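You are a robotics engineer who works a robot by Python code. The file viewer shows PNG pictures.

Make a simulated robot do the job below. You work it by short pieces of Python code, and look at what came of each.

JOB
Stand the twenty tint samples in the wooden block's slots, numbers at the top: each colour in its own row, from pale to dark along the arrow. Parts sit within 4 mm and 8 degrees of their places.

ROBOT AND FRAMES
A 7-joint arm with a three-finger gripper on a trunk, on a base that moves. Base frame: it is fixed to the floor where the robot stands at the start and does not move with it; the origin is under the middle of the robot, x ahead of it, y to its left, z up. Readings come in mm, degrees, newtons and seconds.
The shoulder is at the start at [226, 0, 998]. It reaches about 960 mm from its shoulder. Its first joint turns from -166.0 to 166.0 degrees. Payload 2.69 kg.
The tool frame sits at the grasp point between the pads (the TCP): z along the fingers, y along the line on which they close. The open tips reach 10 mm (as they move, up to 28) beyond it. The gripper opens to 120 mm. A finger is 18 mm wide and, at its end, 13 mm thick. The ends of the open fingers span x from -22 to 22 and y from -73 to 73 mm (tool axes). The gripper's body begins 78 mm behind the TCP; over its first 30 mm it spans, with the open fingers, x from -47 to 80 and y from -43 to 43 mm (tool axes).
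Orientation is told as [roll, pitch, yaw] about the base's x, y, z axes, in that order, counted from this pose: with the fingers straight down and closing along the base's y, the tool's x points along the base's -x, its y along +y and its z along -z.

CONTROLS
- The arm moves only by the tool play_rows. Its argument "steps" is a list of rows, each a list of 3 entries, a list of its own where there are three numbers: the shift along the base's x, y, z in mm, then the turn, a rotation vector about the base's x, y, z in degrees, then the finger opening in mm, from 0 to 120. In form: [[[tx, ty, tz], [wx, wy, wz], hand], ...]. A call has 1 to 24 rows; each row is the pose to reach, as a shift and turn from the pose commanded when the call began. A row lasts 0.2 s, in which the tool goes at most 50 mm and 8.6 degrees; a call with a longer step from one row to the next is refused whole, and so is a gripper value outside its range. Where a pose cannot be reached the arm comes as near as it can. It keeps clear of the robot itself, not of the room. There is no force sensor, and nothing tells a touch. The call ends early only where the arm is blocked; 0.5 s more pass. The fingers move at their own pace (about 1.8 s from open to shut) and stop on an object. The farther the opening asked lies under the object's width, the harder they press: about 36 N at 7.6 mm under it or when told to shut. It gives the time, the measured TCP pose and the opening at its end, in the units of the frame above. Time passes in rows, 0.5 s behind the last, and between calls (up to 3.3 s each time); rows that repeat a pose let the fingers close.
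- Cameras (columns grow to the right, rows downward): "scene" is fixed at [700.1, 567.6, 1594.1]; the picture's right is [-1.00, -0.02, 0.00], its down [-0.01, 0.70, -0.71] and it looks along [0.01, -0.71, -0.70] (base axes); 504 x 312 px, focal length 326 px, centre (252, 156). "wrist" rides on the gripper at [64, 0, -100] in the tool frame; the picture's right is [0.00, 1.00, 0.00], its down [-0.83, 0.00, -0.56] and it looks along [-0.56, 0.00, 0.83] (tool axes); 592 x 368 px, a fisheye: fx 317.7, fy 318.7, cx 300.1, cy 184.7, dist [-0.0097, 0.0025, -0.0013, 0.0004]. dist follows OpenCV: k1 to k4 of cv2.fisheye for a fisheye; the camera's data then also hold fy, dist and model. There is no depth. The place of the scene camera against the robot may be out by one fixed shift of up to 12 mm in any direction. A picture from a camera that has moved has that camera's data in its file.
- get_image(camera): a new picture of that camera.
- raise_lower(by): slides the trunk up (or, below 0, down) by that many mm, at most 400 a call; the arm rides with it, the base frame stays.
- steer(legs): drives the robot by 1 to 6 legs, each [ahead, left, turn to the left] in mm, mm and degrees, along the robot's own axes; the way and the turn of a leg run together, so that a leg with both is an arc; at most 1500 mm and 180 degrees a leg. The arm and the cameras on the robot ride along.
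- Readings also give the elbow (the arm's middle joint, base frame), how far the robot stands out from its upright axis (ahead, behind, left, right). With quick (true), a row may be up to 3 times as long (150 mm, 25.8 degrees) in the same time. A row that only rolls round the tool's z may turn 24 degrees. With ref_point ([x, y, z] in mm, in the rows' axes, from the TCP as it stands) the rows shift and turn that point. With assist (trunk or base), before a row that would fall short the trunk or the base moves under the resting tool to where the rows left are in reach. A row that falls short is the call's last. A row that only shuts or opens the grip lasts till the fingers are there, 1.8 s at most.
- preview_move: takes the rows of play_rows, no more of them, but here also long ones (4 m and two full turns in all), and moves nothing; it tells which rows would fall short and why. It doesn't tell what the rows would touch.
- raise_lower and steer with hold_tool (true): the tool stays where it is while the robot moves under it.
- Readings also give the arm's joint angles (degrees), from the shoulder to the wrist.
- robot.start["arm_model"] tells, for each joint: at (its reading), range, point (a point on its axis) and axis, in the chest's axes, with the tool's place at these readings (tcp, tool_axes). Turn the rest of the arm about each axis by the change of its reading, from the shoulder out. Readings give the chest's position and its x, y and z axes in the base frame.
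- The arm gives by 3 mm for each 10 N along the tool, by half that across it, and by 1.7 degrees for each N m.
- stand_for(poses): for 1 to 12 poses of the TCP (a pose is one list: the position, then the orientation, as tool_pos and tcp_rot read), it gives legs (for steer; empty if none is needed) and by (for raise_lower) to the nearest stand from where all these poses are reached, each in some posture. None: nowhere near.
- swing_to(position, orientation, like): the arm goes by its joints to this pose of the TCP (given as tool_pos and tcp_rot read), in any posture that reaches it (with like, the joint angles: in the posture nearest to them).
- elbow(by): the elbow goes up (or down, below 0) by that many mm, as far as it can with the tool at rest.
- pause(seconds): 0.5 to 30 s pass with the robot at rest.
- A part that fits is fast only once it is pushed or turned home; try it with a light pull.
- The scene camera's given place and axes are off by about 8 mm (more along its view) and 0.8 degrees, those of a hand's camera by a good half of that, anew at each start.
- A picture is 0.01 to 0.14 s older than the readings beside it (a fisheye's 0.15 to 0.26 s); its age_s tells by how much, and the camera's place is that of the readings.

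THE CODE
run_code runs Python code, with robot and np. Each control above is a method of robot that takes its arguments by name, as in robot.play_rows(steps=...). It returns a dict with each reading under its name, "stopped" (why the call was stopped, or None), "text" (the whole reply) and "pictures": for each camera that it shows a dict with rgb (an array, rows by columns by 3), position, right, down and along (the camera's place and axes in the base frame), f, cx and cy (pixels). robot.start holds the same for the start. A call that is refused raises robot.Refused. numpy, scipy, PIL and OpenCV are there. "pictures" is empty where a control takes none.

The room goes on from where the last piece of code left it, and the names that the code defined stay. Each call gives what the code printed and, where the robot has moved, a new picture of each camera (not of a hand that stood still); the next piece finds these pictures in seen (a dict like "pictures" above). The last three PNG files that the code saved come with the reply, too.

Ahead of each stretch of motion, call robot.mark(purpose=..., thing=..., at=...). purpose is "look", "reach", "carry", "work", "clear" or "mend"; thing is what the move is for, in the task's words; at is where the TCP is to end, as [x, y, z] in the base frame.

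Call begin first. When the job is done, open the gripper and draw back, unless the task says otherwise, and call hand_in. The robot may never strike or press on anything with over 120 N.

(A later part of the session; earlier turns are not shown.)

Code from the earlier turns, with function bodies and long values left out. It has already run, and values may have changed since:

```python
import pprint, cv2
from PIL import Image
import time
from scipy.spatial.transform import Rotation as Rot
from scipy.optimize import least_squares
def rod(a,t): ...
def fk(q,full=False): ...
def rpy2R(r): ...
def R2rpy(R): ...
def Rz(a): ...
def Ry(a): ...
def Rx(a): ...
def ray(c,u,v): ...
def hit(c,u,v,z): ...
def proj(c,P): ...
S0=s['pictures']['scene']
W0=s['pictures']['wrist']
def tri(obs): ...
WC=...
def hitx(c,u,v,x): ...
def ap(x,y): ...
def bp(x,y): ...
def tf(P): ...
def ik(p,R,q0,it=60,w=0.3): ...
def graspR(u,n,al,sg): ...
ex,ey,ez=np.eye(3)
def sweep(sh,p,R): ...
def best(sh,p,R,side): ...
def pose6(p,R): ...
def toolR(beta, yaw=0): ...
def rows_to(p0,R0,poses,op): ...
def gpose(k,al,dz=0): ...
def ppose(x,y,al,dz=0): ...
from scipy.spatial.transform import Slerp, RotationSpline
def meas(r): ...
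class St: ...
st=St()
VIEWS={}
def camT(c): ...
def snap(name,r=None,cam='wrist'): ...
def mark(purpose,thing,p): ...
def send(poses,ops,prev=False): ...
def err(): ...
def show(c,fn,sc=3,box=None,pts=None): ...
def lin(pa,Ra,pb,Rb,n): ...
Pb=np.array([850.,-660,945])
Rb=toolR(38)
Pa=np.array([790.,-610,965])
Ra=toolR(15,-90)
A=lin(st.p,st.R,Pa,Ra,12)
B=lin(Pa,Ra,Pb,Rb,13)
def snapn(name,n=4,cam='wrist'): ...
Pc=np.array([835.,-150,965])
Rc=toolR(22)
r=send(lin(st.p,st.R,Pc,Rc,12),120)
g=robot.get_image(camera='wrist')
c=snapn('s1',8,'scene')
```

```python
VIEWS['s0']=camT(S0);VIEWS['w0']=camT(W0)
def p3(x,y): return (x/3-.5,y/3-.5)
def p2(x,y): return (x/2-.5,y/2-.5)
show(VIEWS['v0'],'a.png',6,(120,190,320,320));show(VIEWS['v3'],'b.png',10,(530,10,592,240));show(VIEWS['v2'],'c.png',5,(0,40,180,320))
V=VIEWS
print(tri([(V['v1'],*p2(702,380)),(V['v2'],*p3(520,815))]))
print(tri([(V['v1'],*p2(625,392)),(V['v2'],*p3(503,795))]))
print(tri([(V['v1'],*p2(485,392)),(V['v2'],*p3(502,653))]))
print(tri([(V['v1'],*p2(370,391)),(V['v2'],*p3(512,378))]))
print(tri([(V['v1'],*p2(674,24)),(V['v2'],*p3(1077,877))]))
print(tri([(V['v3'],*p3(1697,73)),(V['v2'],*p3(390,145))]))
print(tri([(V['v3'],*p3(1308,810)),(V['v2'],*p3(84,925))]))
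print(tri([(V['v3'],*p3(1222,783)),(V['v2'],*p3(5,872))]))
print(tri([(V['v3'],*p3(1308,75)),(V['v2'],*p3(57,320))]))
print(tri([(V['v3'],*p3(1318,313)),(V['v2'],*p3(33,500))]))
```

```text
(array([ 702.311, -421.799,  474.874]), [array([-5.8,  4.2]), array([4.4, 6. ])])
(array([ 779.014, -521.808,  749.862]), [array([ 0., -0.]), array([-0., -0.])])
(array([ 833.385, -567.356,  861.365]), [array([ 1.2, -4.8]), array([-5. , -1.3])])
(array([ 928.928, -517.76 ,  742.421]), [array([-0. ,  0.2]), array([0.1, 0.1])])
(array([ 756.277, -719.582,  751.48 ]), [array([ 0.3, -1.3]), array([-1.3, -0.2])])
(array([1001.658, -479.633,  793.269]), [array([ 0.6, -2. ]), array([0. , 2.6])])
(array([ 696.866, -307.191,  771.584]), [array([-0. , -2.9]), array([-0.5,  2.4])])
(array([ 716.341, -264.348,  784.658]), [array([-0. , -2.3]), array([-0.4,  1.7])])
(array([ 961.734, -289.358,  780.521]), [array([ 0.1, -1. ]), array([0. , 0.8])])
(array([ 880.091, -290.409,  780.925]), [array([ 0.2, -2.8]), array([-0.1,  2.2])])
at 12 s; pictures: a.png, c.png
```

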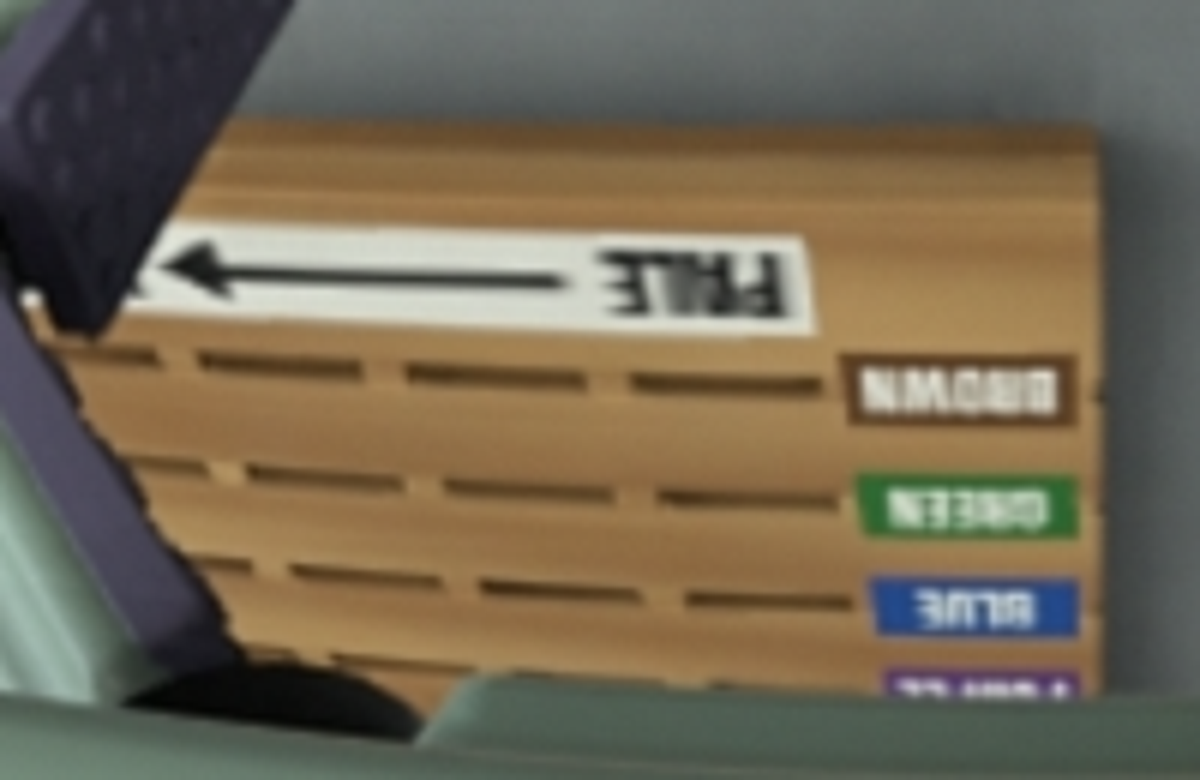

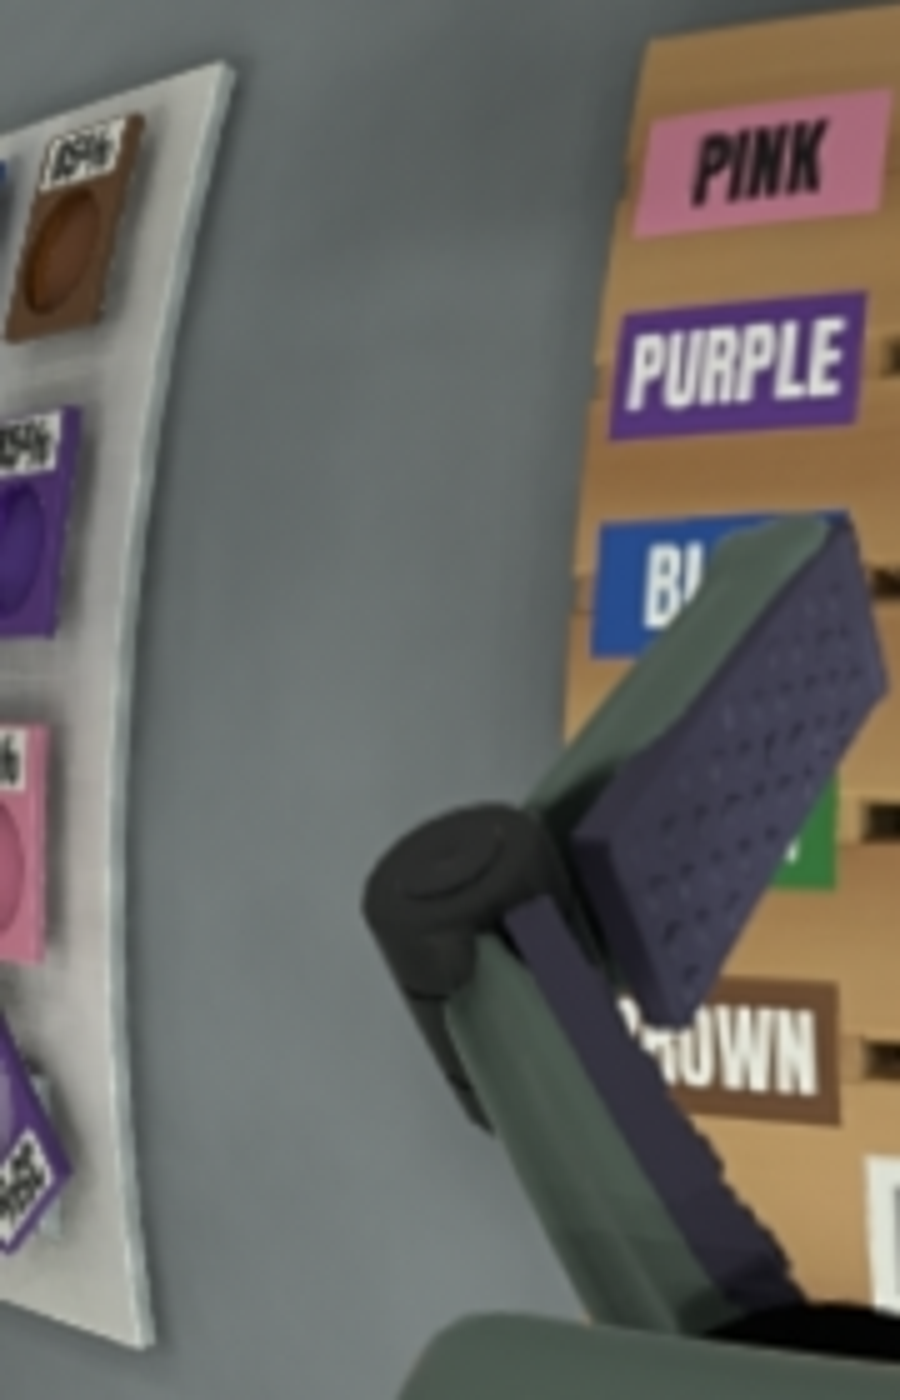

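```python
def p0_(x,y): return (120+x/6-.5,190+y/6-.5)
CV={'v0':p0_,'v1':p2,'v2':p3,'v3':p3,'sb':bp,'sa':ap}
OB={
'a_nl':dict(v1=(702,380),v0=(803,237),sb=(968,535)),'a_fl':dict(v1=(639,380),v2=(520,815),v0=(816,335),sb=(880,541)),'a_fr':dict(v2=(1269,814),sb=(830,157)),
'tip':dict(v1=(674,24),v2=(1077,877),v0=(157,265)),
'br_nr':dict(v1=(626,392),v2=(503,795),v0=(838,354)),'br_fr':dict(v1=(572,392),v2=(503,710),v0=(848,425)),'br_nl':dict(v1=(626,492),v0=(1077,356),v3=(1707,590)),'br_fl':dict(v1=(575,492),v0=(1077,427),v3=(1714,530)),
'g_nr':dict(v1=(538,392),v2=(502,653),v0=(855,476)),'g_fr':dict(v1=(485,392),v0=(864,538)),'g_nl':dict(v1=(544,492),v0=(1079,476),v3=(1718,490)),'g_fl':dict(v1=(493,491),v0=(1079,540),v3=(1721,428)),
'b_nr':dict(v1=(452,392),v0=(868,579)),'b_fr':dict(v1=(402,391),v0=(877,637),v2=(510,427)),'b_nl':dict(v1=(462,490),v0=(1080,579),v2=(355,515),v3=(1722,388)),'b_fl':dict(v1=(414,489),v0=(1080,637),v2=(360,435),v3=(1723,324)),
'p_nr':dict(v1=(371,391),v2=(514,375),v0=(882,671)),'p_nl':dict(v1=(385,488),v2=(366,384),v0=(1080,671),v3=(1724,284)),'p_fl':dict(v2=(375,309),v1=(341,486),v3=(1722,222)),
'k_fl':dict(v2=(392,193),v3=(1714,121)),'k_nl':dict(v2=(381,262),v3=(1720,180)),
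'B_fl':dict(v2=(390,145),v3=(1697,73),sb=(168,757)),'B_fr':dict(v2=(1297,124),sb=(208,185)),'B_nl':dict(v1=(714,498),v3=(1681,693),v0=(1098,197),sb=(1022,660)),
'L_nl':dict(v0=(1095,124),v3=(1647,671),sb=(1030,722)),'L_fl':dict(v3=(1661,82),sb=(185,820)),
'T_nr':dict(v3=(1308,810),v2=(84,925),sa=(1030,90)),'T_fr':dict(v2=(133,157),sa=(207,185)),
'S1':dict(v3=(1222,783),v2=(5,872)),'S2':dict(v3=(1308,75),v2=(57,320),sa=(390,175)),'S3':dict(v3=(1318,313),v2=(33,500),sa=(594,152)),'S4':dict(v3=(876,299),sa=(603,440)),'S5':dict(v3=(734,299),sa=(606,535)),
'S6':dict(v3=(1102,562),sa=(810,262)),'S7':dict(v3=(654,562),sa=(842,577)),'S8':dict(v3=(714,795),sa=(1060,503)),'S9':dict(v3=(361,329),sa=(617,893)),'S10':dict(v3=(1316,383),v2=(26,557)),'S11':dict(v3=(1090,798),sa=(1015,240))}
def adj(c,m):
    d=dict(c);R=np.stack([c['right'],c['down'],c['along']],1);U,_,Vt=np.linalg.svd(R);R=U@Vt
    d['position']=c['position']+R@m[:3];R=R@Rot.from_rotvec(m[3:6],degrees=True).as_matrix()
    d['right'],d['down'],d['along']=R.T;return d
names=list(OB);obs=[]
for i,n in enumerate(names):
    for v,xy in OB[n].items(): obs.append((i,'s0' if v[0]=='s' else v,np.array(CV[v](*xy))))
X0=np.array([hit(V[[o for o in obs if o[0]==i][0][1]],*[o for o in obs if o[0]==i][0][2],800) for i in range(len(names))])
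wv=['v0','v1','v2','v3']
def res(x,sp=0.02):
    m,ms,dv,X=x[:6],x[6:12],x[12:36].reshape(4,6),x[36:].reshape(-1,3)
    cams={v:adj(adj(V[v],dv[j]),m) for j,v in enumerate(wv)};cams['s0']=adj(V['s0'],ms)
    r=[(proj(cams[v],X[i])-uv)/0.4 for i,v,uv in obs]
    return np.r_[np.concatenate(r),m[:3]/4,m[3:]/.5,ms[:3]/10,ms[3:]/.8,(dv/([.8]*3+[.15]*3)/sp).ravel()]
for sp in (0.02,1):
    o=least_squares(res,np.r_[np.zeros(36),X0.ravel()],args=(sp,),loss='soft_l1')
    x=o.x;print(sp,o.cost,x[:6],x[6:12]);print(x[12:36].reshape(4,6))
    X=x[36:].reshape(-1,3);rr=o.fun[:2*len(obs)].reshape(-1,2)*.4
    print('rms',rr.std())
    if sp<1:
        MW=x[:6].copy();MS=x[6:12].copy();XP=dict(zip(names,X))
        for i,n in enumerate(names): print(n,X[i].round(1),[(o_[1],rr[j].round(1)) for j,o_ in enumerate(obs) if o_[0]==i and np.abs(rr[j]).max()>0.6])
```

```text
0.02 36.80298830613383 [ -2.997   3.921 -13.123   0.021   0.013  -0.164] [  2.924  15.207 -14.696  -0.095  -0.522  -0.096]
[[ 0.001  0.001 -0.    -0.     0.    -0.   ]
 [-0.    -0.002  0.     0.    -0.     0.   ]
 [-0.001  0.001  0.    -0.    -0.    -0.   ]
 [-0.     0.    -0.     0.     0.     0.   ]]
rms 0.27819770432498797
a_nl [ 747.  -545.5  808. ] []
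a_fl [ 777.  -545.   808.4] []
a_fr [ 779.9 -767.   812.2] []
tip [ 764.  -709.2  808.8] [('v2', array([-0.3, -1. ]))]
br_nr [ 782.8 -539.7  809. ] []
br_fr [ 808.4 -539.4  807.7] []
br_nl [ 782.1 -485.1  808.4] []
br_fl [ 807.7 -484.7  807.8] []
g_nr [ 825.2 -539.3  808.8] []
g_fr [ 850.7 -538.7  808.2] []
g_nl [ 824.1 -484.3  808.1] []
g_fl [ 850.2 -483.8  807.5] []
b_nr [ 867.  -538.7  808.9] []
b_fr [ 893.3 -538.5  808.1] []
b_nl [ 866.8 -483.4  807.2] []
b_fl [ 893.  -482.8  807.2] []
p_nr [ 909.9 -538.3  808. ] []
p_nl [ 909.7 -482.9  807.4] []
p_fl [ 935.6 -482.6  807.6] []
k_fl [ 978.7 -481.7  807.6] []
k_nl [ 952.8 -482.3  807.7] []
B_fl [ 999.3 -475.6  806. ] []
B_fr [1003.9 -791.8  807.2] []
B_nl [ 736.1 -480.8  807. ] [('v3', array([-0.3,  0.8]))]
L_nl [ 737.9 -481.9  779.5] [('v3', array([-1. ,  0.4]))]
L_fl [1000.4 -477.7  779.4] []
T_nr [ 692.3 -305.6  784. ] [('v2', array([-0.1,  1.6]))]
T_fr [1037.5 -303.5  783. ] []
S1 [ 712.4 -262.4  796.8] []
S2 [ 959.5 -285.7  794.1] [('v2', array([-0.1, -2. ]))]
S3 [ 876.7 -287.4  793.7] []
S4 [ 875.4 -140.   794.2] []
S5 [875.9 -95.7 796.6] []
S6 [ 792.4 -213.   796.5] []
S7 [791.9 -66.8 794.3] []
S8 [710.9 -83.4 798.7] []
S9 [874.7  41.8 793. ] []
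S10 [ 852.8 -286.6  794.8] []
S11 [ 708.8 -213.8  796.7] []
1 30.48994897113502 [-2.692  3.626 -5.856  0.172 -0.111 -0.23 ] [ 2.784 18.513 -4.121 -0.1   -0.596 -0.089]
[[ 0.069  0.002 -0.24   0.002  0.04  -0.117]
 [-0.222 -0.056 -0.057  0.022 -0.069  0.059]
 [-0.184  0.32   0.482 -0.07  -0.184 -0.022]
 [ 0.244 -0.138 -0.275  0.058  0.26   0.041]]
rms 0.23720182098691553
at 12 s; pictures: none, as the robot has not moved
```

```python
from scipy.ndimage import map_coordinates, gaussian_filter
def img_of(c): return c.get('avg',c['rgb']).astype(float)
def edge_meas(img,uv,nr,R=2.5,kvec=None,pol=None,step=.25):
    # strongest colour step near uv along nr; returns offset and strength
    ts=np.arange(-R-1.5,R+1.51,step)
    xy=uv[:,None,:]+ts[None,:,None]*nr[:,None,:]
    pr=np.stack([map_coordinates(img[...,k],[xy[...,1],xy[...,0]],order=1,mode='nearest') for k in range(3)],-1)
    h=int(round(.75/step));g=pr[:,2*h:]-pr[:,:-2*h];tg=ts[h:-h]
    if kvec is None: m=np.linalg.norm(g,axis=2)
    else: m=np.maximum(-(g*np.broadcast_to(kvec,(len(uv),3))[:,None,:]).sum(2),0)
    w=np.exp(-.5*(tg/(R*1.0))**2)*(np.abs(tg)<=R)
    i=np.argmax(m*w,1);off=np.zeros(len(uv));stg=m[np.arange(len(uv)),i]
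    for j in range(len(uv)):
        mm=m[j];k=i[j]
        while 0<k<len(mm)-1 and max(mm[k-1],mm[k+1])>mm[k]: k+= 1 if mm[k+1]>mm[k-1] else -1
        a=k;b=k;th=.6*mm[k]
        while a>0 and th<mm[a-1]<=mm[a]:a-=1
        while b<len(mm)-1 and th<mm[b+1]<=mm[b]:b+=1
        ww=np.maximum(mm[a:b+1]-th,1e-9);off[j]=(ww*tg[a:b+1]).sum()/ww.sum()
        if abs(off[j])>R: stg[j]=0
    ok=(uv[:,0]>3)&(uv[:,0]<img.shape[1]-4)&(uv[:,1]>3)&(uv[:,1]<img.shape[0]-4)
    return off,stg*ok
def rect_pts(u0,u1,v0,v1,sp=2.,m=2.):
    # edge points and outward normals of a rectangle, in (u,v); side ids 0:u1 1:u0 2:v1 3:v0
    P=[];N=[];I=[]
    nv=max(2,int(round((v1-v0-2*m)/sp))+1);nu=max(2,int(round((u1-u0-2*m)/sp))+1)
    return nu,nv
def rectP(u0,u1,v0,v1,nu,nv,m=2.):
    vs=np.linspace(v0+m,v1-m,nv);us=np.linspace(u0+m,u1-m,nu)
    P=np.r_[np.c_[np.full(nv,u1),vs],np.c_[np.full(nv,u0),vs],np.c_[us,np.full(nu,v1)],np.c_[us,np.full(nu,v0)]]
    N=np.r_[np.tile([1,0],(nv,1)),np.tile([-1,0],(nv,1)),np.tile([0,1],(nu,1)),np.tile([0,-1],(nu,1))]
    return np.c_[P,np.zeros(len(P))],np.c_[N,np.zeros(len(N))].astype(float)
def imnorm(c,P,N,up):
    T=np.cross(up,N);uv=proj(c,P);t=proj(c,P+.5*T)-uv;n=np.c_[t[:,1],-t[:,0]];n/=np.linalg.norm(n,axis=1)[:,None]
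    sg=np.sign(((proj(c,P+.5*N)-uv)*n).sum(1));return uv,n*sg[:,None]
def rectify(c,z,x0,x1,y0,y1,res=.25):
    xs=np.arange(x1,x0,-res);ys=np.arange(y1,y0,-res);Y,X=np.meshgrid(ys,xs)
    uv=proj(c,np.stack([X,Y,np.full_like(X,z)],-1)).astype(np.float32)
    return cv2.remap(c['rgb'],uv[...,0],uv[...,1],cv2.INTER_CUBIC)
MW=np.array([-2.7,3.6,-6,.1,-.05,-.2])
def cam(n): return adj(V[n],MS if n[0]=='s' else MW)
a=rectify(cam('v3'),795,690,1040,-310,80,.28);Image.fromarray(a).save('a.png')
a=rectify(cam('v2'),807,730,1010,-800,-470,.25);Image.fromarray(a).save('b.png')
```

```text
at 12 s; pictures: a.png, b.png
```

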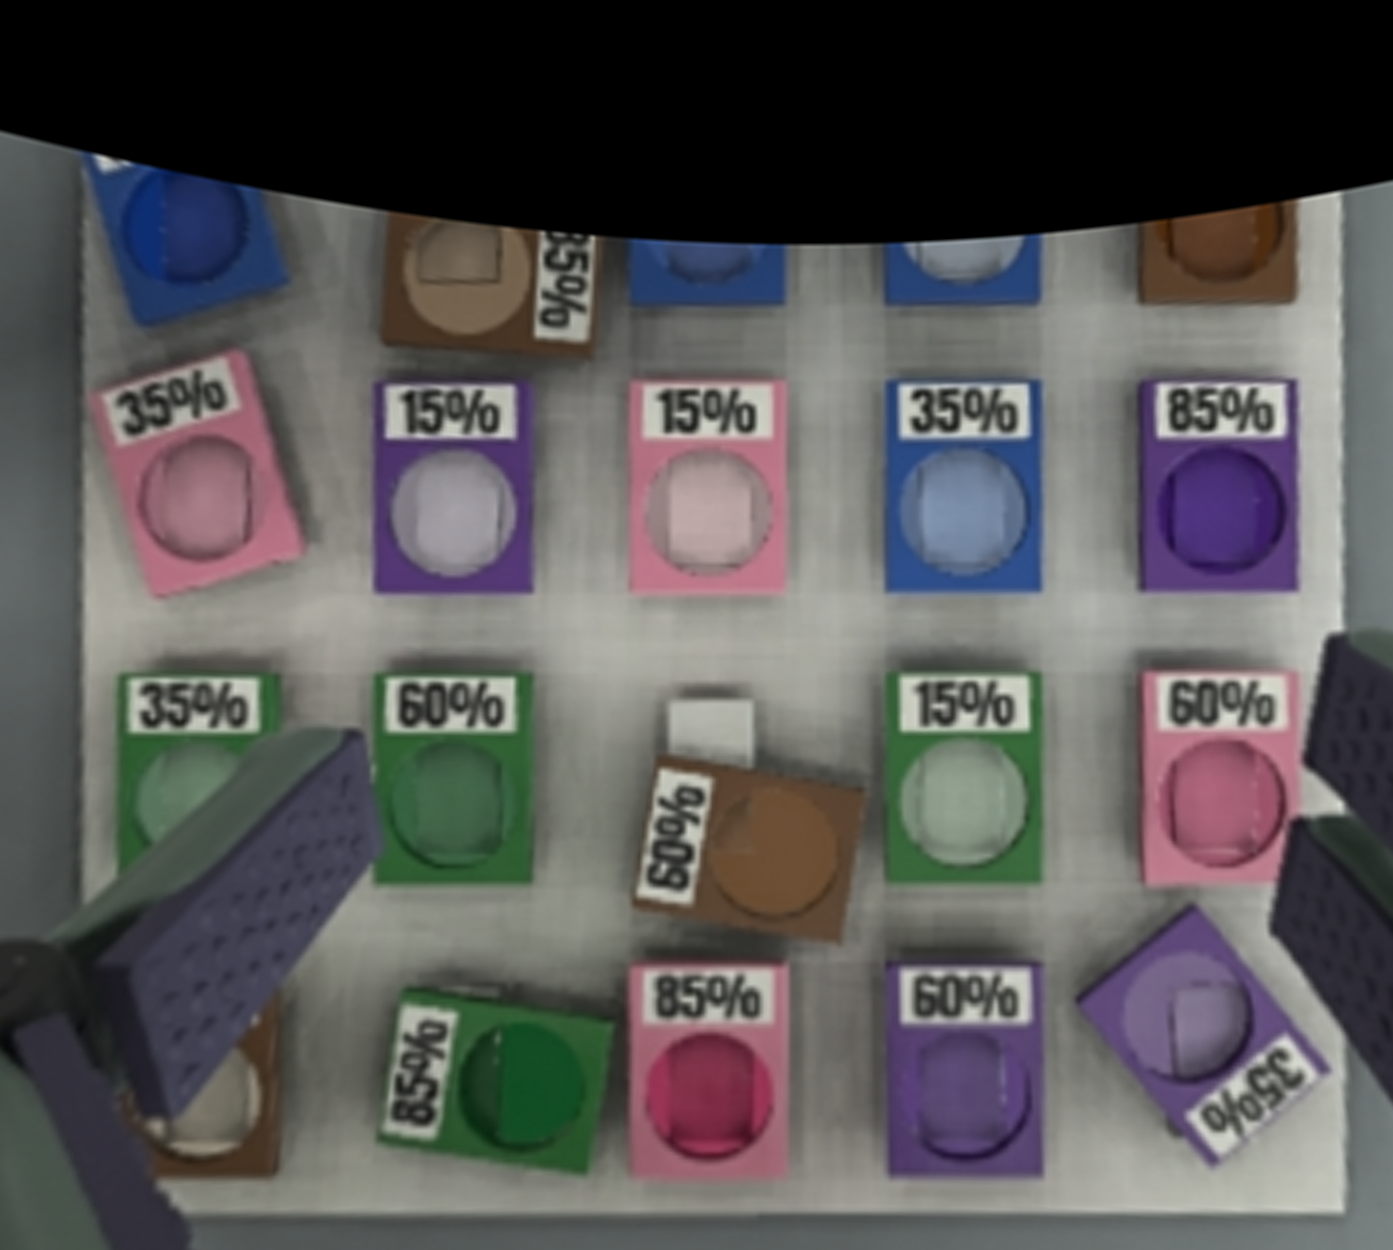

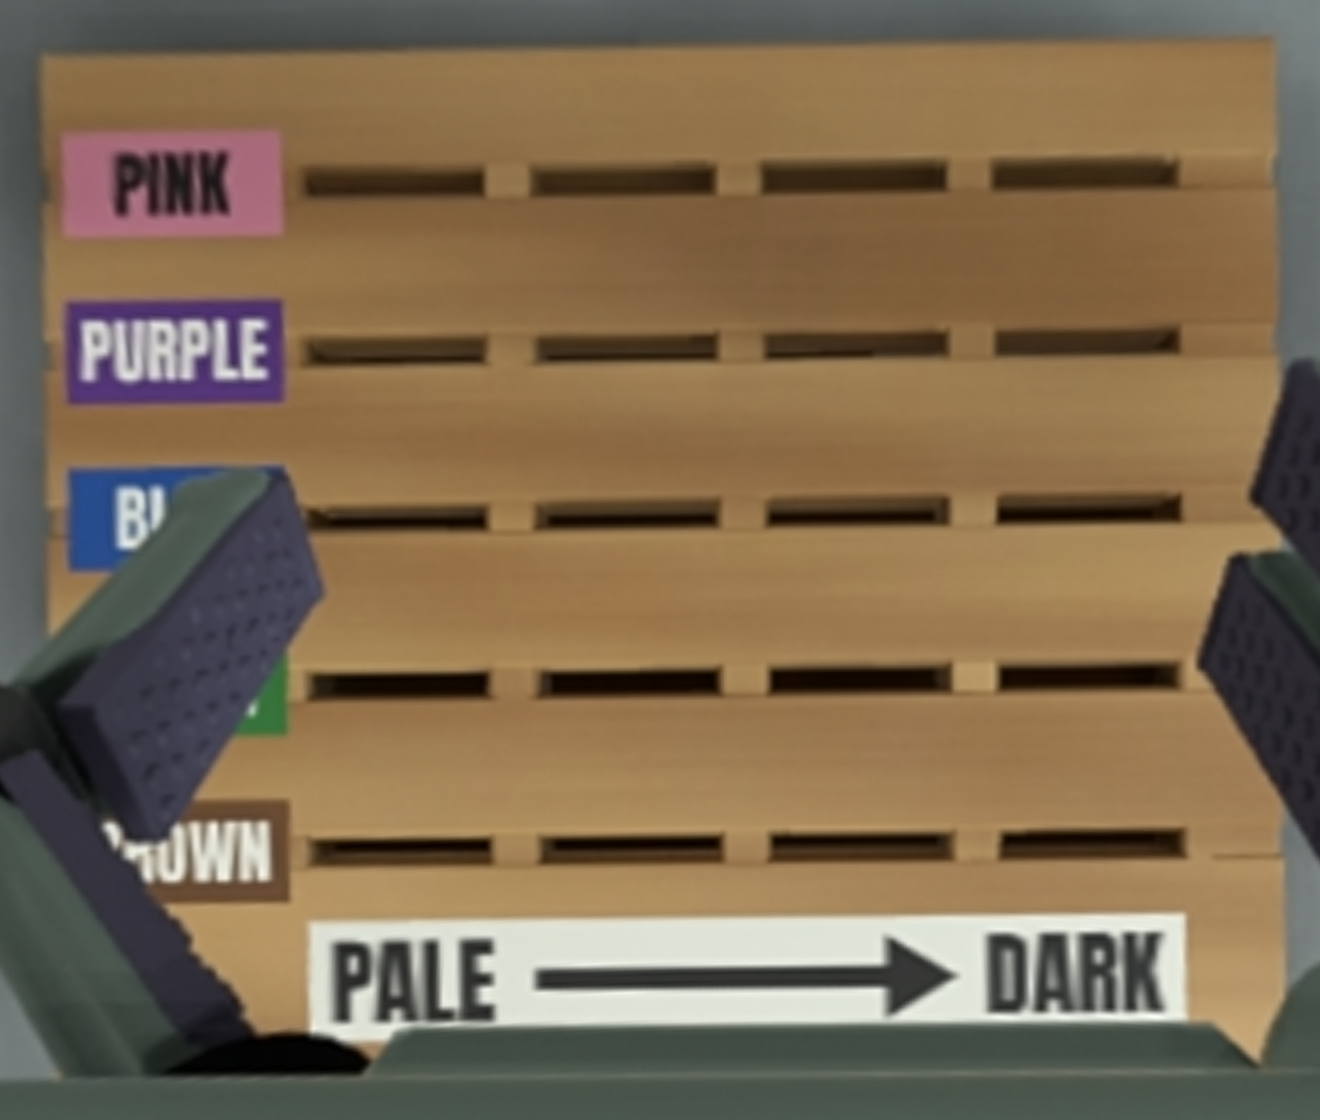

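```python
def ease(n):
    t=np.arange(1,n+1)/n;return .5*t+.5*(3*t**2-2*t**3)
def path(way,vmax=42.,wmax=7.6,nmin=2,ease_end=True):
    # smooth path from the commanded pose through waypoints (corners rounded), timed by the step limits
    W=[(st.p,st.R)]+list(way);P=[];Q=[]
    for (pa,Ra),(pb,Rb) in zip(W[:-1],W[1:]):
        ang=np.degrees(Rot.from_matrix(Rb@Ra.T).magnitude());n=max(2,int(max(np.linalg.norm(pb-pa),ang*vmax/wmax)))
        sl=Slerp([0,1],Rot.from_matrix([Ra,Rb]));t=np.arange(n)/n
        P.append(pa+(pb-pa)*t[:,None]);Q.append(sl(t).as_quat())
    P=np.vstack(P+[W[-1][0][None]]);Q=np.vstack(Q+[Rot.from_matrix(W[-1][1]).as_quat()[None]])
    for i in range(1,len(Q)):
        if Q[i]@Q[i-1]<0:Q[i]*=-1
    from scipy.ndimage import gaussian_filter1d
    def sm(A,sg=12):
        k=min(len(A)-1,4*sg);B=np.vstack([2*A[0]-A[k:0:-1],A,2*A[-1]-A[-2:-k-2:-1]])
        return gaussian_filter1d(B,sg,axis=0,mode='nearest')[k:k+len(A)]
    if len(way)>1: P=sm(P);Q=sm(Q)
    RR=Rot.from_quat(Q);ds=np.maximum(np.linalg.norm(np.diff(P,axis=0),axis=1)/vmax,np.degrees((RR[1:]*RR[:-1].inv()).magnitude())/wmax)
    S=np.r_[0,np.cumsum(ds)];T=S[-1]
    # slow first and last rows
    n=max(nmin,int(np.ceil(T+1.3)));w=np.ones(n);w[0]=.55;w[-1]=.35
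    if n>4: w[-2]=.8
    while (w/w.sum()*T).max()>1.0: n+=1;w=np.r_[w[:1],1,w[1:]]
    ss=np.cumsum(w)/w.sum()*T;sl=Slerp(S,RR);ss=np.minimum(ss,T)
    out=[(np.array([np.interp(x,S,P[:,k]) for k in range(3)]),sl(x).as_matrix()) for x in ss]
    out[-1]=(np.array(W[-1][0],float),W[-1][1]);return out
def go(way,op=None,**k):
    ps=path(way,**k)
    if op is None: op=st.op
    ops=[op]*len(ps) if np.isscalar(op) else op(len(ps))
    for i in range(0,len(ps),24):
        r=send(ps[i:i+24],ops[i:i+24])
        if r['stopped']: break
    return r
AL=17.
Rg=graspR(ex,ez,AL,1);pg=np.array([923.6,-118.5,793+38])-24.5*Rg[:,2]
mark('reach','pink 15% sample',pg-[0,0,38])
r=go([(pg,Rg)],56);print(r['text'],err());c=snapn('v4',6);show(c,'a.png',3)
```

```text
t: 13.5
tool_pos: [937.9, 38.9, 855.2]
tcp_rot: [0.0, -17.4, -170.4]
opening: 55.8
joint angles: [-50.4, 102.7, 88.6, 99.9, 64.0, 100.4, -50.4]
elbow: [707.0, 255.1, 1077.0]
joints allow a turn about the tool's z of: [220.0, -130.0]
trunk travel left (down, up): [-575.0, 38.0]
robot x, y, heading: [280.3, -73.8, 9.8]
stands out: [796.0, 306.0, 320.0, 306.0]
chest position: [403.7, -50.1, 996.7]
chest axes: [[0.9854, 0.1704, -0.0001], [-0.1704, 0.9854, 0.0], [0.0001, 0.0, 1.0]] (array([ 0.28, -1.18,  0.77]), array([ 0. ,  0.4, -0.1]))
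at 14 s; pictures: scene, wrist, a.png
```

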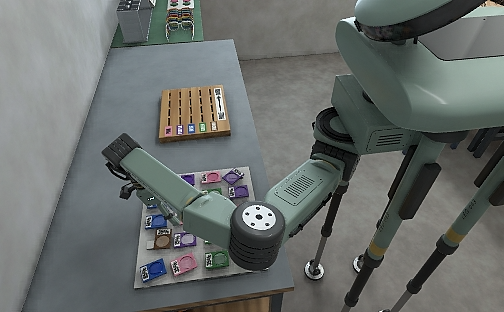

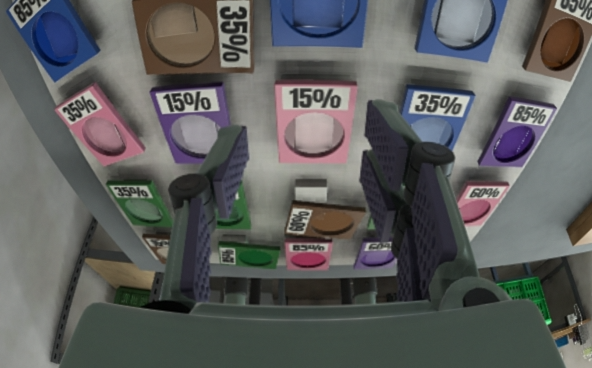

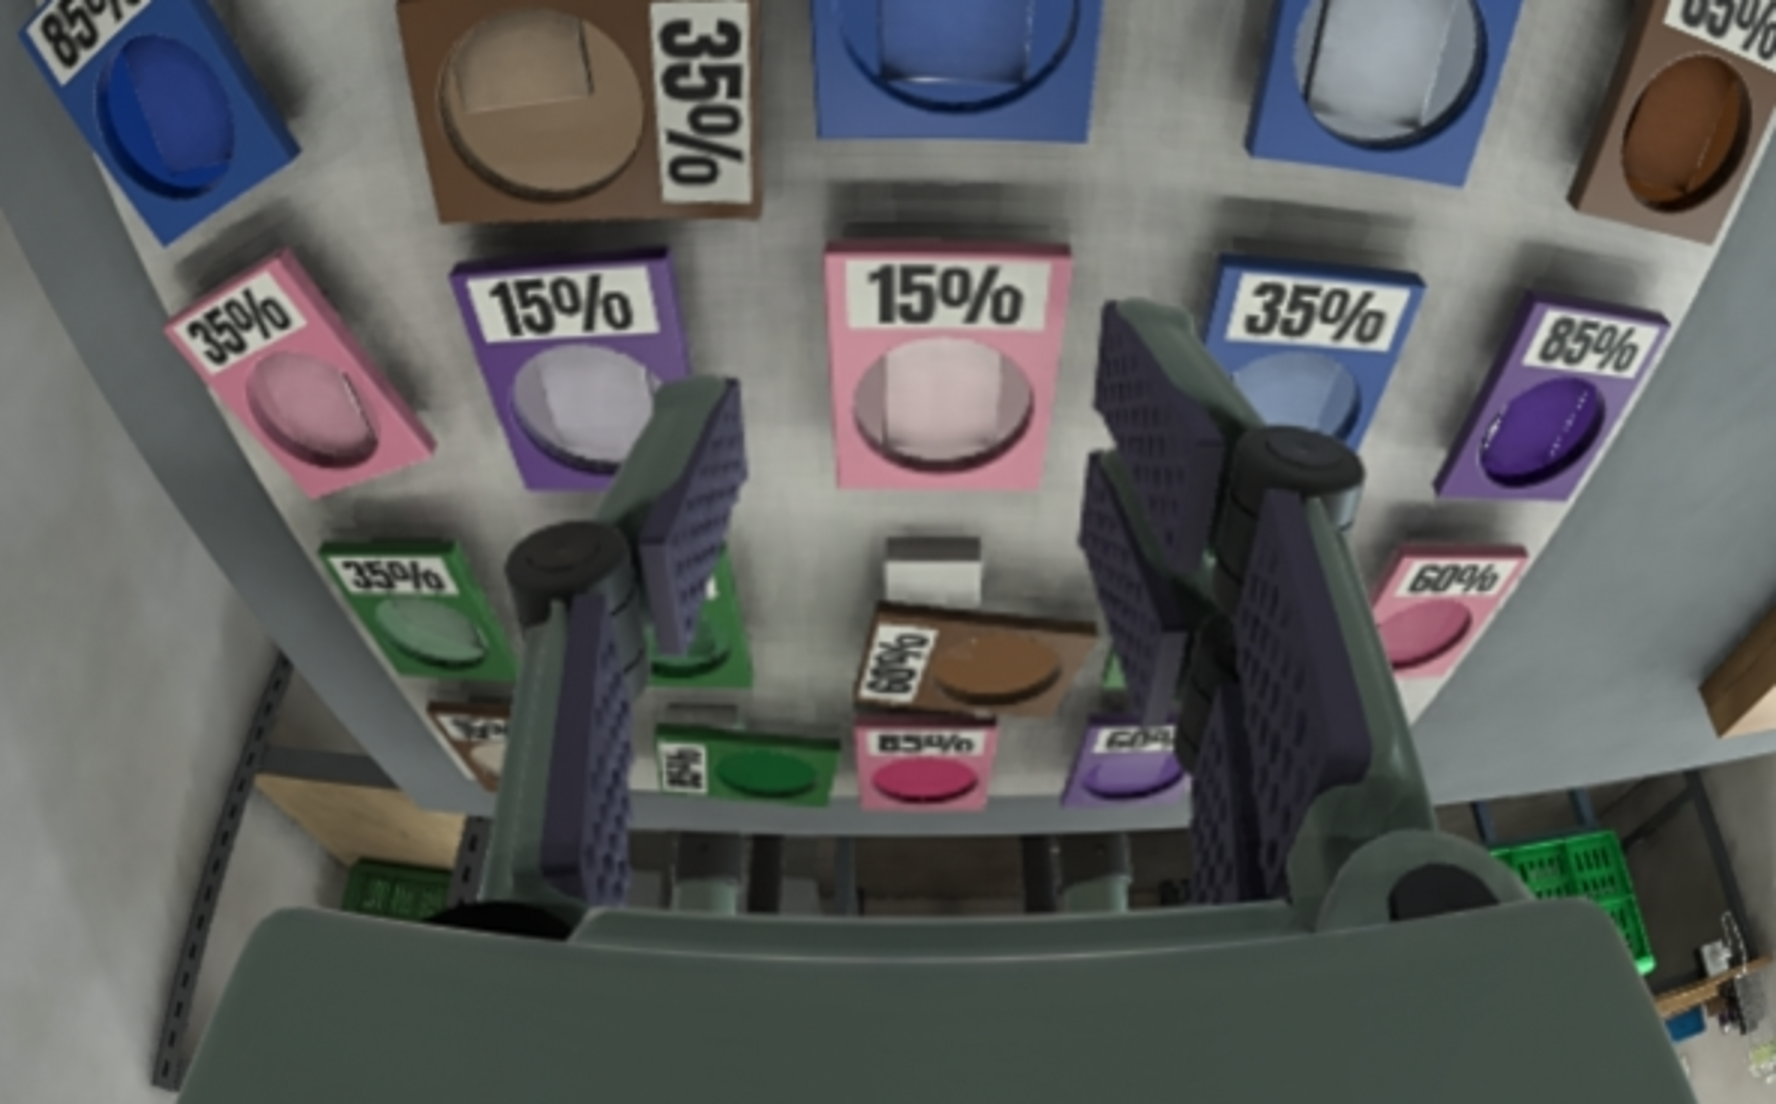

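```python
def mk(polys):
    m=np.zeros((368,592),np.uint8)
    for p in polys: cv2.fillPoly(m,[np.round(np.array(p)/3).astype(np.int32)],1)
    return cv2.dilate(m,np.ones((7,7),np.uint8))>0
BODY=[(170,1104),(265,908),(600,905),(1600,895),(1705,1104)]
MASK120=mk([BODY,[(513,428),(536,535),(415,735),(480,905),(570,930),(350,915),(218,670),(250,610),(310,600),(440,435)],[(1335,352),(1425,365),(1550,510),(1640,525),(1662,580),(1530,890),(1320,920),(1395,805),(1280,605),(1305,505),(1318,465)]])
MASK56=mk([BODY,[(740,377),(748,475),(690,650),(640,680),(632,915),(475,910),(515,620),(505,560),(545,522),(600,520),(655,390)],[(1100,298),(1190,305),(1265,428),(1340,440),(1365,480),(1355,540),(1435,830),(1530,900),(1190,915),(1175,740),(1140,720),(1078,540),(1090,450),(1092,405)]])
def maskfor(c): return MASK120 if c['op']>100 else MASK56
def vis(c,uv,M=None):
    M=maskfor(c) if M is None else M
    u=np.clip(np.round(uv[:,0]).astype(int),0,591);v=np.clip(np.round(uv[:,1]).astype(int),0,367)
    return ~M[v,u]&(uv[:,0]>3)&(uv[:,0]<588)&(uv[:,1]>3)&(uv[:,1]<364)
def rp(x,y): return np.array([1040-.28*y,80-.28*x])
SI={'pk15':(709,486,0),'pu15':(454,487,0),'bl35':(964,486,0),'pu85':(1220,486,0),'gr35':(198,778,0),'gr60':(454,778,0),'gr15':(964,778,0),'pk60':(1221,778,0),
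'br15':(199,1070,0),'pk85':(710,1070,0),'pu60':(965,1070,0),'bl60':(708,196,0),'bl15':(963,195,0),'br85':(1219,194,0),'pk35':(199,473,17),'bl85':(182,200,17),'br35':(492,272,-94),'br60':(749,849,81),'gr85':(495,1081,81),'pu35':(1203,1036,-141)}
SM={k:np.r_[rp(x,y),a] for k,(x,y,a) in SI.items()}
SD=np.array([59.4,43.5,4.,28.8,13.,18.3]) # H,W,T, label u1,u0, label half width
ZS=795.
COL={'pk':(1,-.8,-.1),'pu':(.25,-.8,.55),'bl':(-.65,-.1,.75),'gr':(-.3,.8,-.45),'br':(.72,-.05,-.68)}
def kcol(k):
    v=np.array(COL[k[:2]],float);v-=v.mean();return v/np.linalg.norm(v)
def samp_model(D,campos_local):
    H,W,T,l1,l0,lw=D
    P,N=rectP(-H/2,H/2,-W/2,W/2,14,10,3);side=((campos_local-P)*N).sum(1)>0;P[side,2]=-T
    P2,N2=rectP(l0,l1,-lw,lw,4,9,2.5)
    kind=np.r_[np.zeros(len(P)),np.ones(len(P2))];keep=np.r_[np.ones(len(P),bool),N2[:,0]<.5]
    return np.r_[P,P2][keep],np.r_[N,N2][keep],kind[keep]
def samp_world(sm,z,D,c):
    R=Rz(sm[2]);o=np.r_[sm[:2],z];P,N,kind=samp_model(D,R.T@(c['position']-o));return P@R.T+o,N@R.T,kind
def samp_obs(c,k,sm,z,D,R=2.5):
    P,N,kind=samp_world(sm,z,D,c);uv,n=imnorm(c,P,N,ez)
    kv=np.where(kind[:,None]==0,kcol(k),-np.ones(3)/np.sqrt(3)*.5+kcol(k)*.0)
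    kv=np.where(kind[:,None]==0,kcol(k),-kcol(k))
    off,sg=edge_meas(img_of(c),uv,n,R,kv);ok=vis(c,uv)&(sg>5)
    return uv+n*off[:,None],n,ok
# block model: label rectangles in the block frame (origin: centre of the slot grid)
BM=np.array([879.5,-656.,807.5,.65]);BD=np.array([42.,12.8,117.,171.5,-101.5,-131.5,110.])
ROWC=['br','gr','bl','pu','pk']
def block_model(B,D):
    pr,lh,y0,y1,a1,a0,aw=D;Ps=[];Ns=[];K=[]
    for i,k in enumerate(ROWC):
        x=(i-2)*pr;P,N=rectP(x-lh,x+lh,y0,y1,6,12,3);Ps.append(P);Ns.append(N)
    P,N=rectP(a0,a1,-aw,aw,6,36,3);Ps.append(P);Ns.append(N)
    R=Rz(B[3]);return np.vstack(Ps)@R.T+B[:3],np.vstack(Ns)@R.T
def block_obs(c,B,D,R=2.5):
    P,N=block_model(B,D);uv,n=imnorm(c,P,N,ez);img=img_of(c)
    kv=np.vstack([np.tile(v,(36,1)) for v in [(-1,-1,-.6),(-1,0,-.2),(-1,-.4,.8),(-.7,-.8,.6),(0,-.3,1)]]+[np.tile((.2,.5,1),(84,1))]).astype(float);kv/=np.linalg.norm(kv,axis=1)[:,None]
    off,sg=edge_meas(img,uv,n,R,kv);return uv+n*off[:,None],n,vis(c,uv)&(sg>10)
BD[4:6]=-102.5,-133
for nm,fn in (('v4','a.png'),('v2','b.png'),('v3','c.png')):
    c=cam(nm);pts=[]
    for k in SM:
        P,N,kind=samp_world(SM[k],ZS,SD,c);pts+=[[p] for p in proj(c,P)]
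    pts+=[[p] for p in proj(c,block_model(BM,BD)[0])]
    show(c,fn,2,pts=pts)
```

```text
at 14 s; pictures: a.png, b.png, c.png
```

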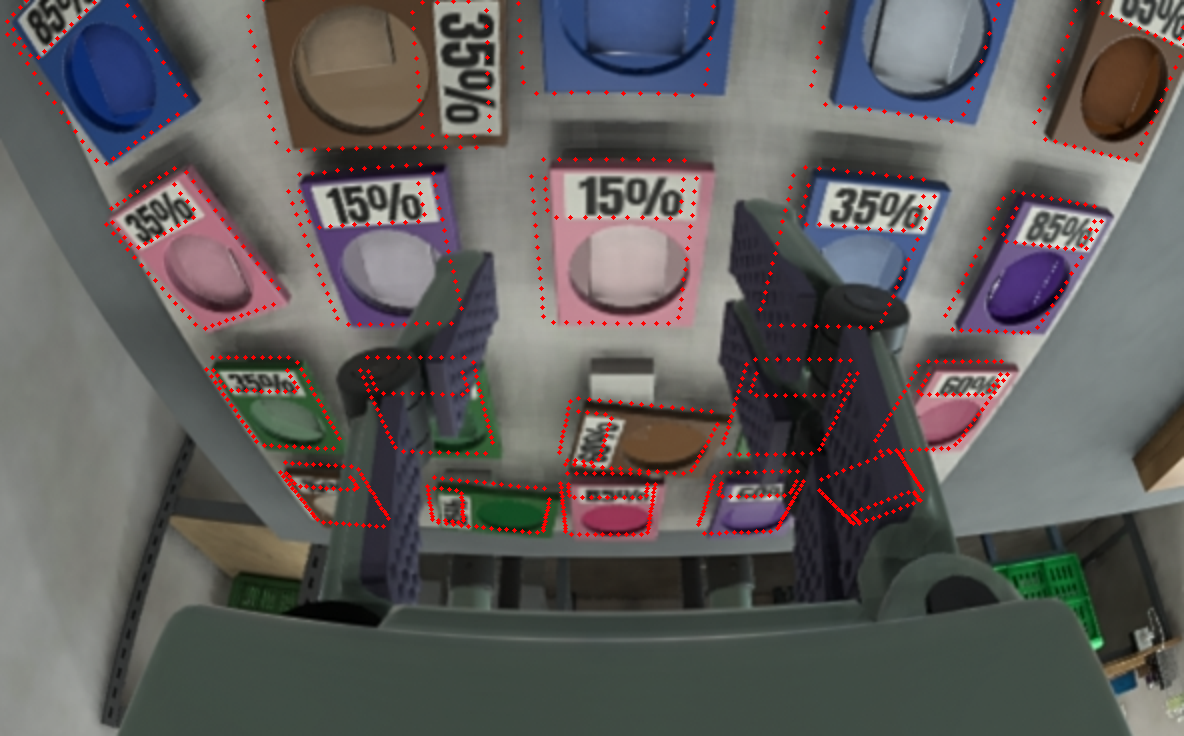

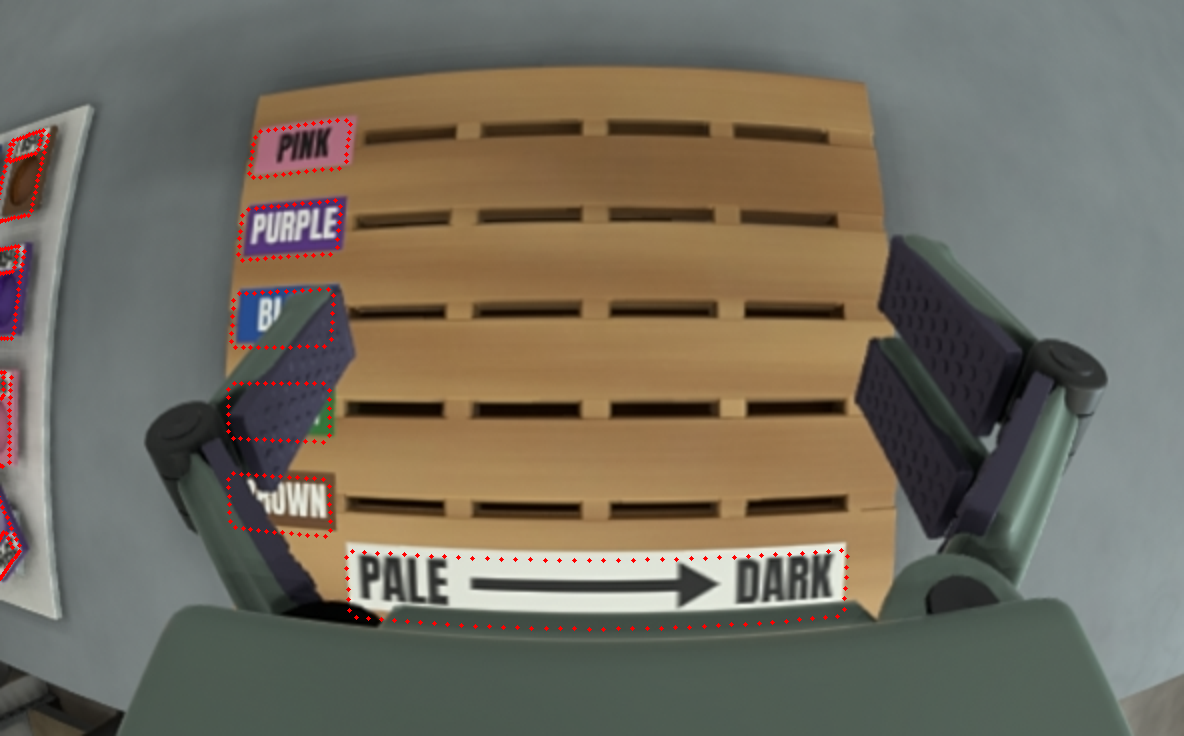

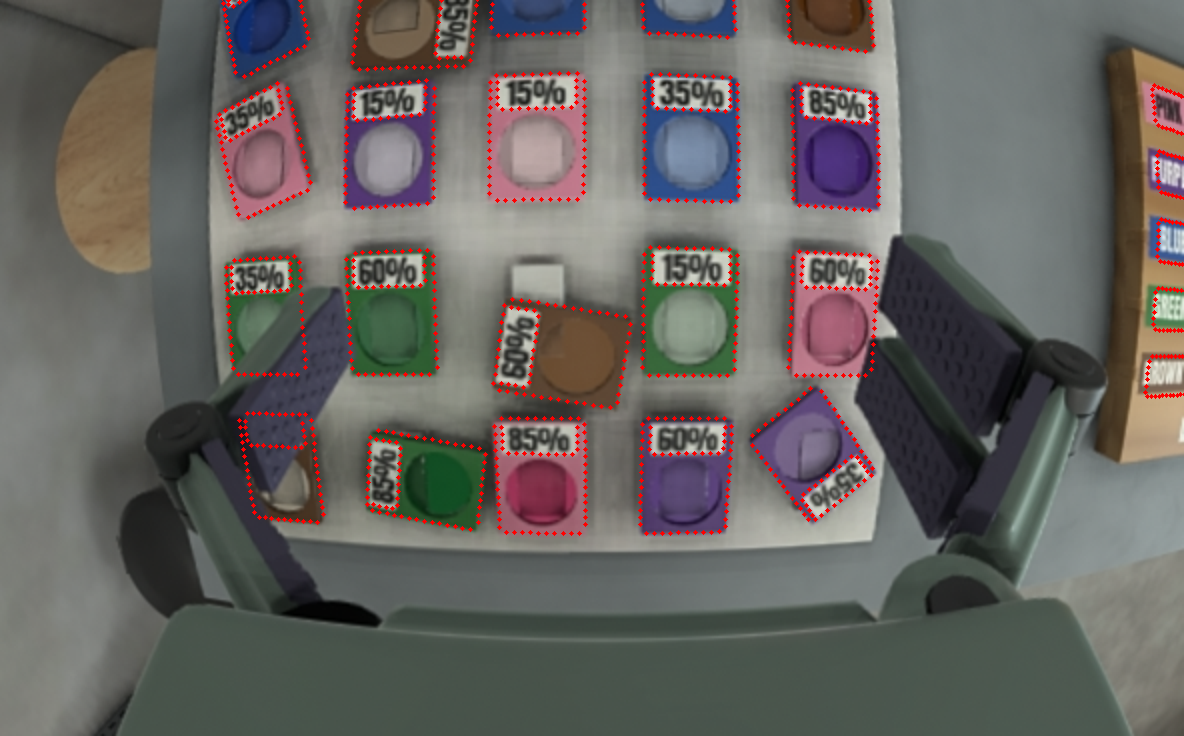

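```python
from scipy.sparse import lil_matrix
KS=list(SM);WV=['v0','v1','v2','v3','v4']
DV={v:np.zeros(6) for v in WV};DV['v4'][0]=-2.8
BM=np.array([881.,-657.,807.5,.65]);BD=np.array([42.,12.8,117.,171.5,-102.5,-133,110.])
def vcam(v,mw=None,dv=None): return adj(adj(V[v],DV.get(v,np.zeros(6)) if dv is None else dv),MW if mw is None else mw)
def pack(): return np.r_[MW,np.concatenate([DV[v] for v in WV]),ZS,SD,BM,BD,np.concatenate([SM[k] for k in KS])]
def unpack(x):
    i=0
    def t(n):
        nonlocal i;i+=n;return x[i-n:i]
    return t(6),{v:t(6) for v in WV},t(1)[0],t(6),t(4),t(7),{k:t(3) for k in KS}
def ba(R,sv,bv):
    global MW,DV,ZS,SD,BM,BD,SM
    O=[]
    for v in sv:
        c=vcam(v)
        for k in KS:
            uv,n,ok=samp_obs(c,k,SM[k],ZS,SD,R)
            if ok.sum()>8:O.append((v,k,uv,n,ok))
    for v in bv:
        uv,n,ok=block_obs(vcam(v),BM,BD,R);O.append((v,None,uv,n,ok))
    x0=pack()
    def f(x):
        mw,dv,zs,sd,bm,bd,sm=unpack(x);cs={v:vcam(v,mw,dv[v]) for v in WV};r=[]
        for v,k,uv,n,ok in O:
            P=samp_world(sm[k],zs,sd,cs[v])[0] if k else block_model(bm,bd)[0]
            e=((proj(cs[v],P[ok])-uv[ok])*n[ok]).sum(1)/.5;r.append(np.sign(e)*np.sqrt(2*(np.sqrt(1+e*e)-1)))
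        return np.r_[np.concatenate(r),mw/[4,4,4,.5,.5,.5],np.concatenate([dv[v]/[.8,.8,.8,.15,.15,.15] for v in WV]),(x-x0)[36:]/30]
    o=least_squares(f,x0,max_nfev=6,x_scale='jac');MW,DV,ZS,SD,BM,BD,SM=unpack(o.x.copy())
    n=sum(ok.sum() for *_,ok in O);print(R,n,'med',np.median(np.abs(o.fun[:n]))*.5)
    return o
t=time.time()
for R in (5,3,2):o=ba(R,['v2','v3','v4'],['v0','v1','v2','v3'])
print(time.time()-t,MW,DV,ZS,SD,BM,BD,sep='\n');cov=np.linalg.inv(o.jac.T@o.jac);print(np.sqrt(np.diag(cov))[[0,1,2,3,4,5,36,39,45]])
for k in KS:print(k,SM[k])
for nm,fn in (('v4','a.png'),('v2','b.png')):
    c=vcam(nm);pts=[]
    for k in SM:
        P,N,kind=samp_world(SM[k],ZS,SD,c);pts+=[[p] for p in proj(c,P)]
    pts+=[[p] for p in proj(c,block_model(BM,BD)[0])]
    show(c,fn,3 if nm=='v4' else 2,pts=pts)
```

```text
5 2398 med 0.16202067554460486
3 2481 med 0.1550156091500358
2 2468 med 0.15516621065452513
101.027263879776
[-2.422  3.473 -8.612  0.228 -0.034  0.094]
{'v0': array([-0.031, -0.161, -0.903, -0.209,  0.048,  0.092]), 'v1': array([-0.194,  0.269, -0.253, -0.09 , -0.072,  0.101]), 'v2': array([-0.461,  0.55 ,  0.869, -0.29 , -0.122, -0.151]), 'v3': array([ 2.439, -0.768,  0.511,  0.017,  0.125,  0.017]), 'v4': array([-1.849,  0.258, -0.573,  0.592,  0.018, -0.052])}
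795.0622807467597
[60.239 43.806  3.812 21.477 13.021 18.224]
[ 881.285 -654.751  805.473    0.486]
[  42.265   12.987  115.7    170.592 -102.472 -132.951  110.992]
[0.754 0.744 1.552 0.079 0.092 0.125 1.443 0.082 1.415]
pk15 [ 906.939 -121.818   -0.203]
pu15 [907.118 -49.64   -0.003]
bl35 [ 906.624 -194.282   -0.344]
pu85 [ 906.461 -266.807   -0.213]
gr35 [824.993  22.591   0.217]
gr60 [824.751 -49.143  -0.599]
gr15 [ 824.247 -193.989   -0.038]
pk60 [ 824.127 -266.767    0.007]
br15 [742.679  23.839   2.042]
pk85 [ 741.862 -121.316   -0.105]
pu60 [ 741.632 -193.869   -0.1  ]
bl60 [ 989.289 -121.997    0.057]
bl15 [ 989.316 -194.559    0.147]
br85 [ 989.192 -267.061    0.039]
pk35 [911.255  22.648  17.064]
bl85 [988.648  27.276  17.18 ]
br35 [967.795 -61.125 -94.111]
br60 [ 803.943 -132.838   79.725]
gr85 [738.578 -60.736  80.651]
pu35 [ 749.913 -261.563 -140.831]
at 14 s; pictures: a.png, b.png
```

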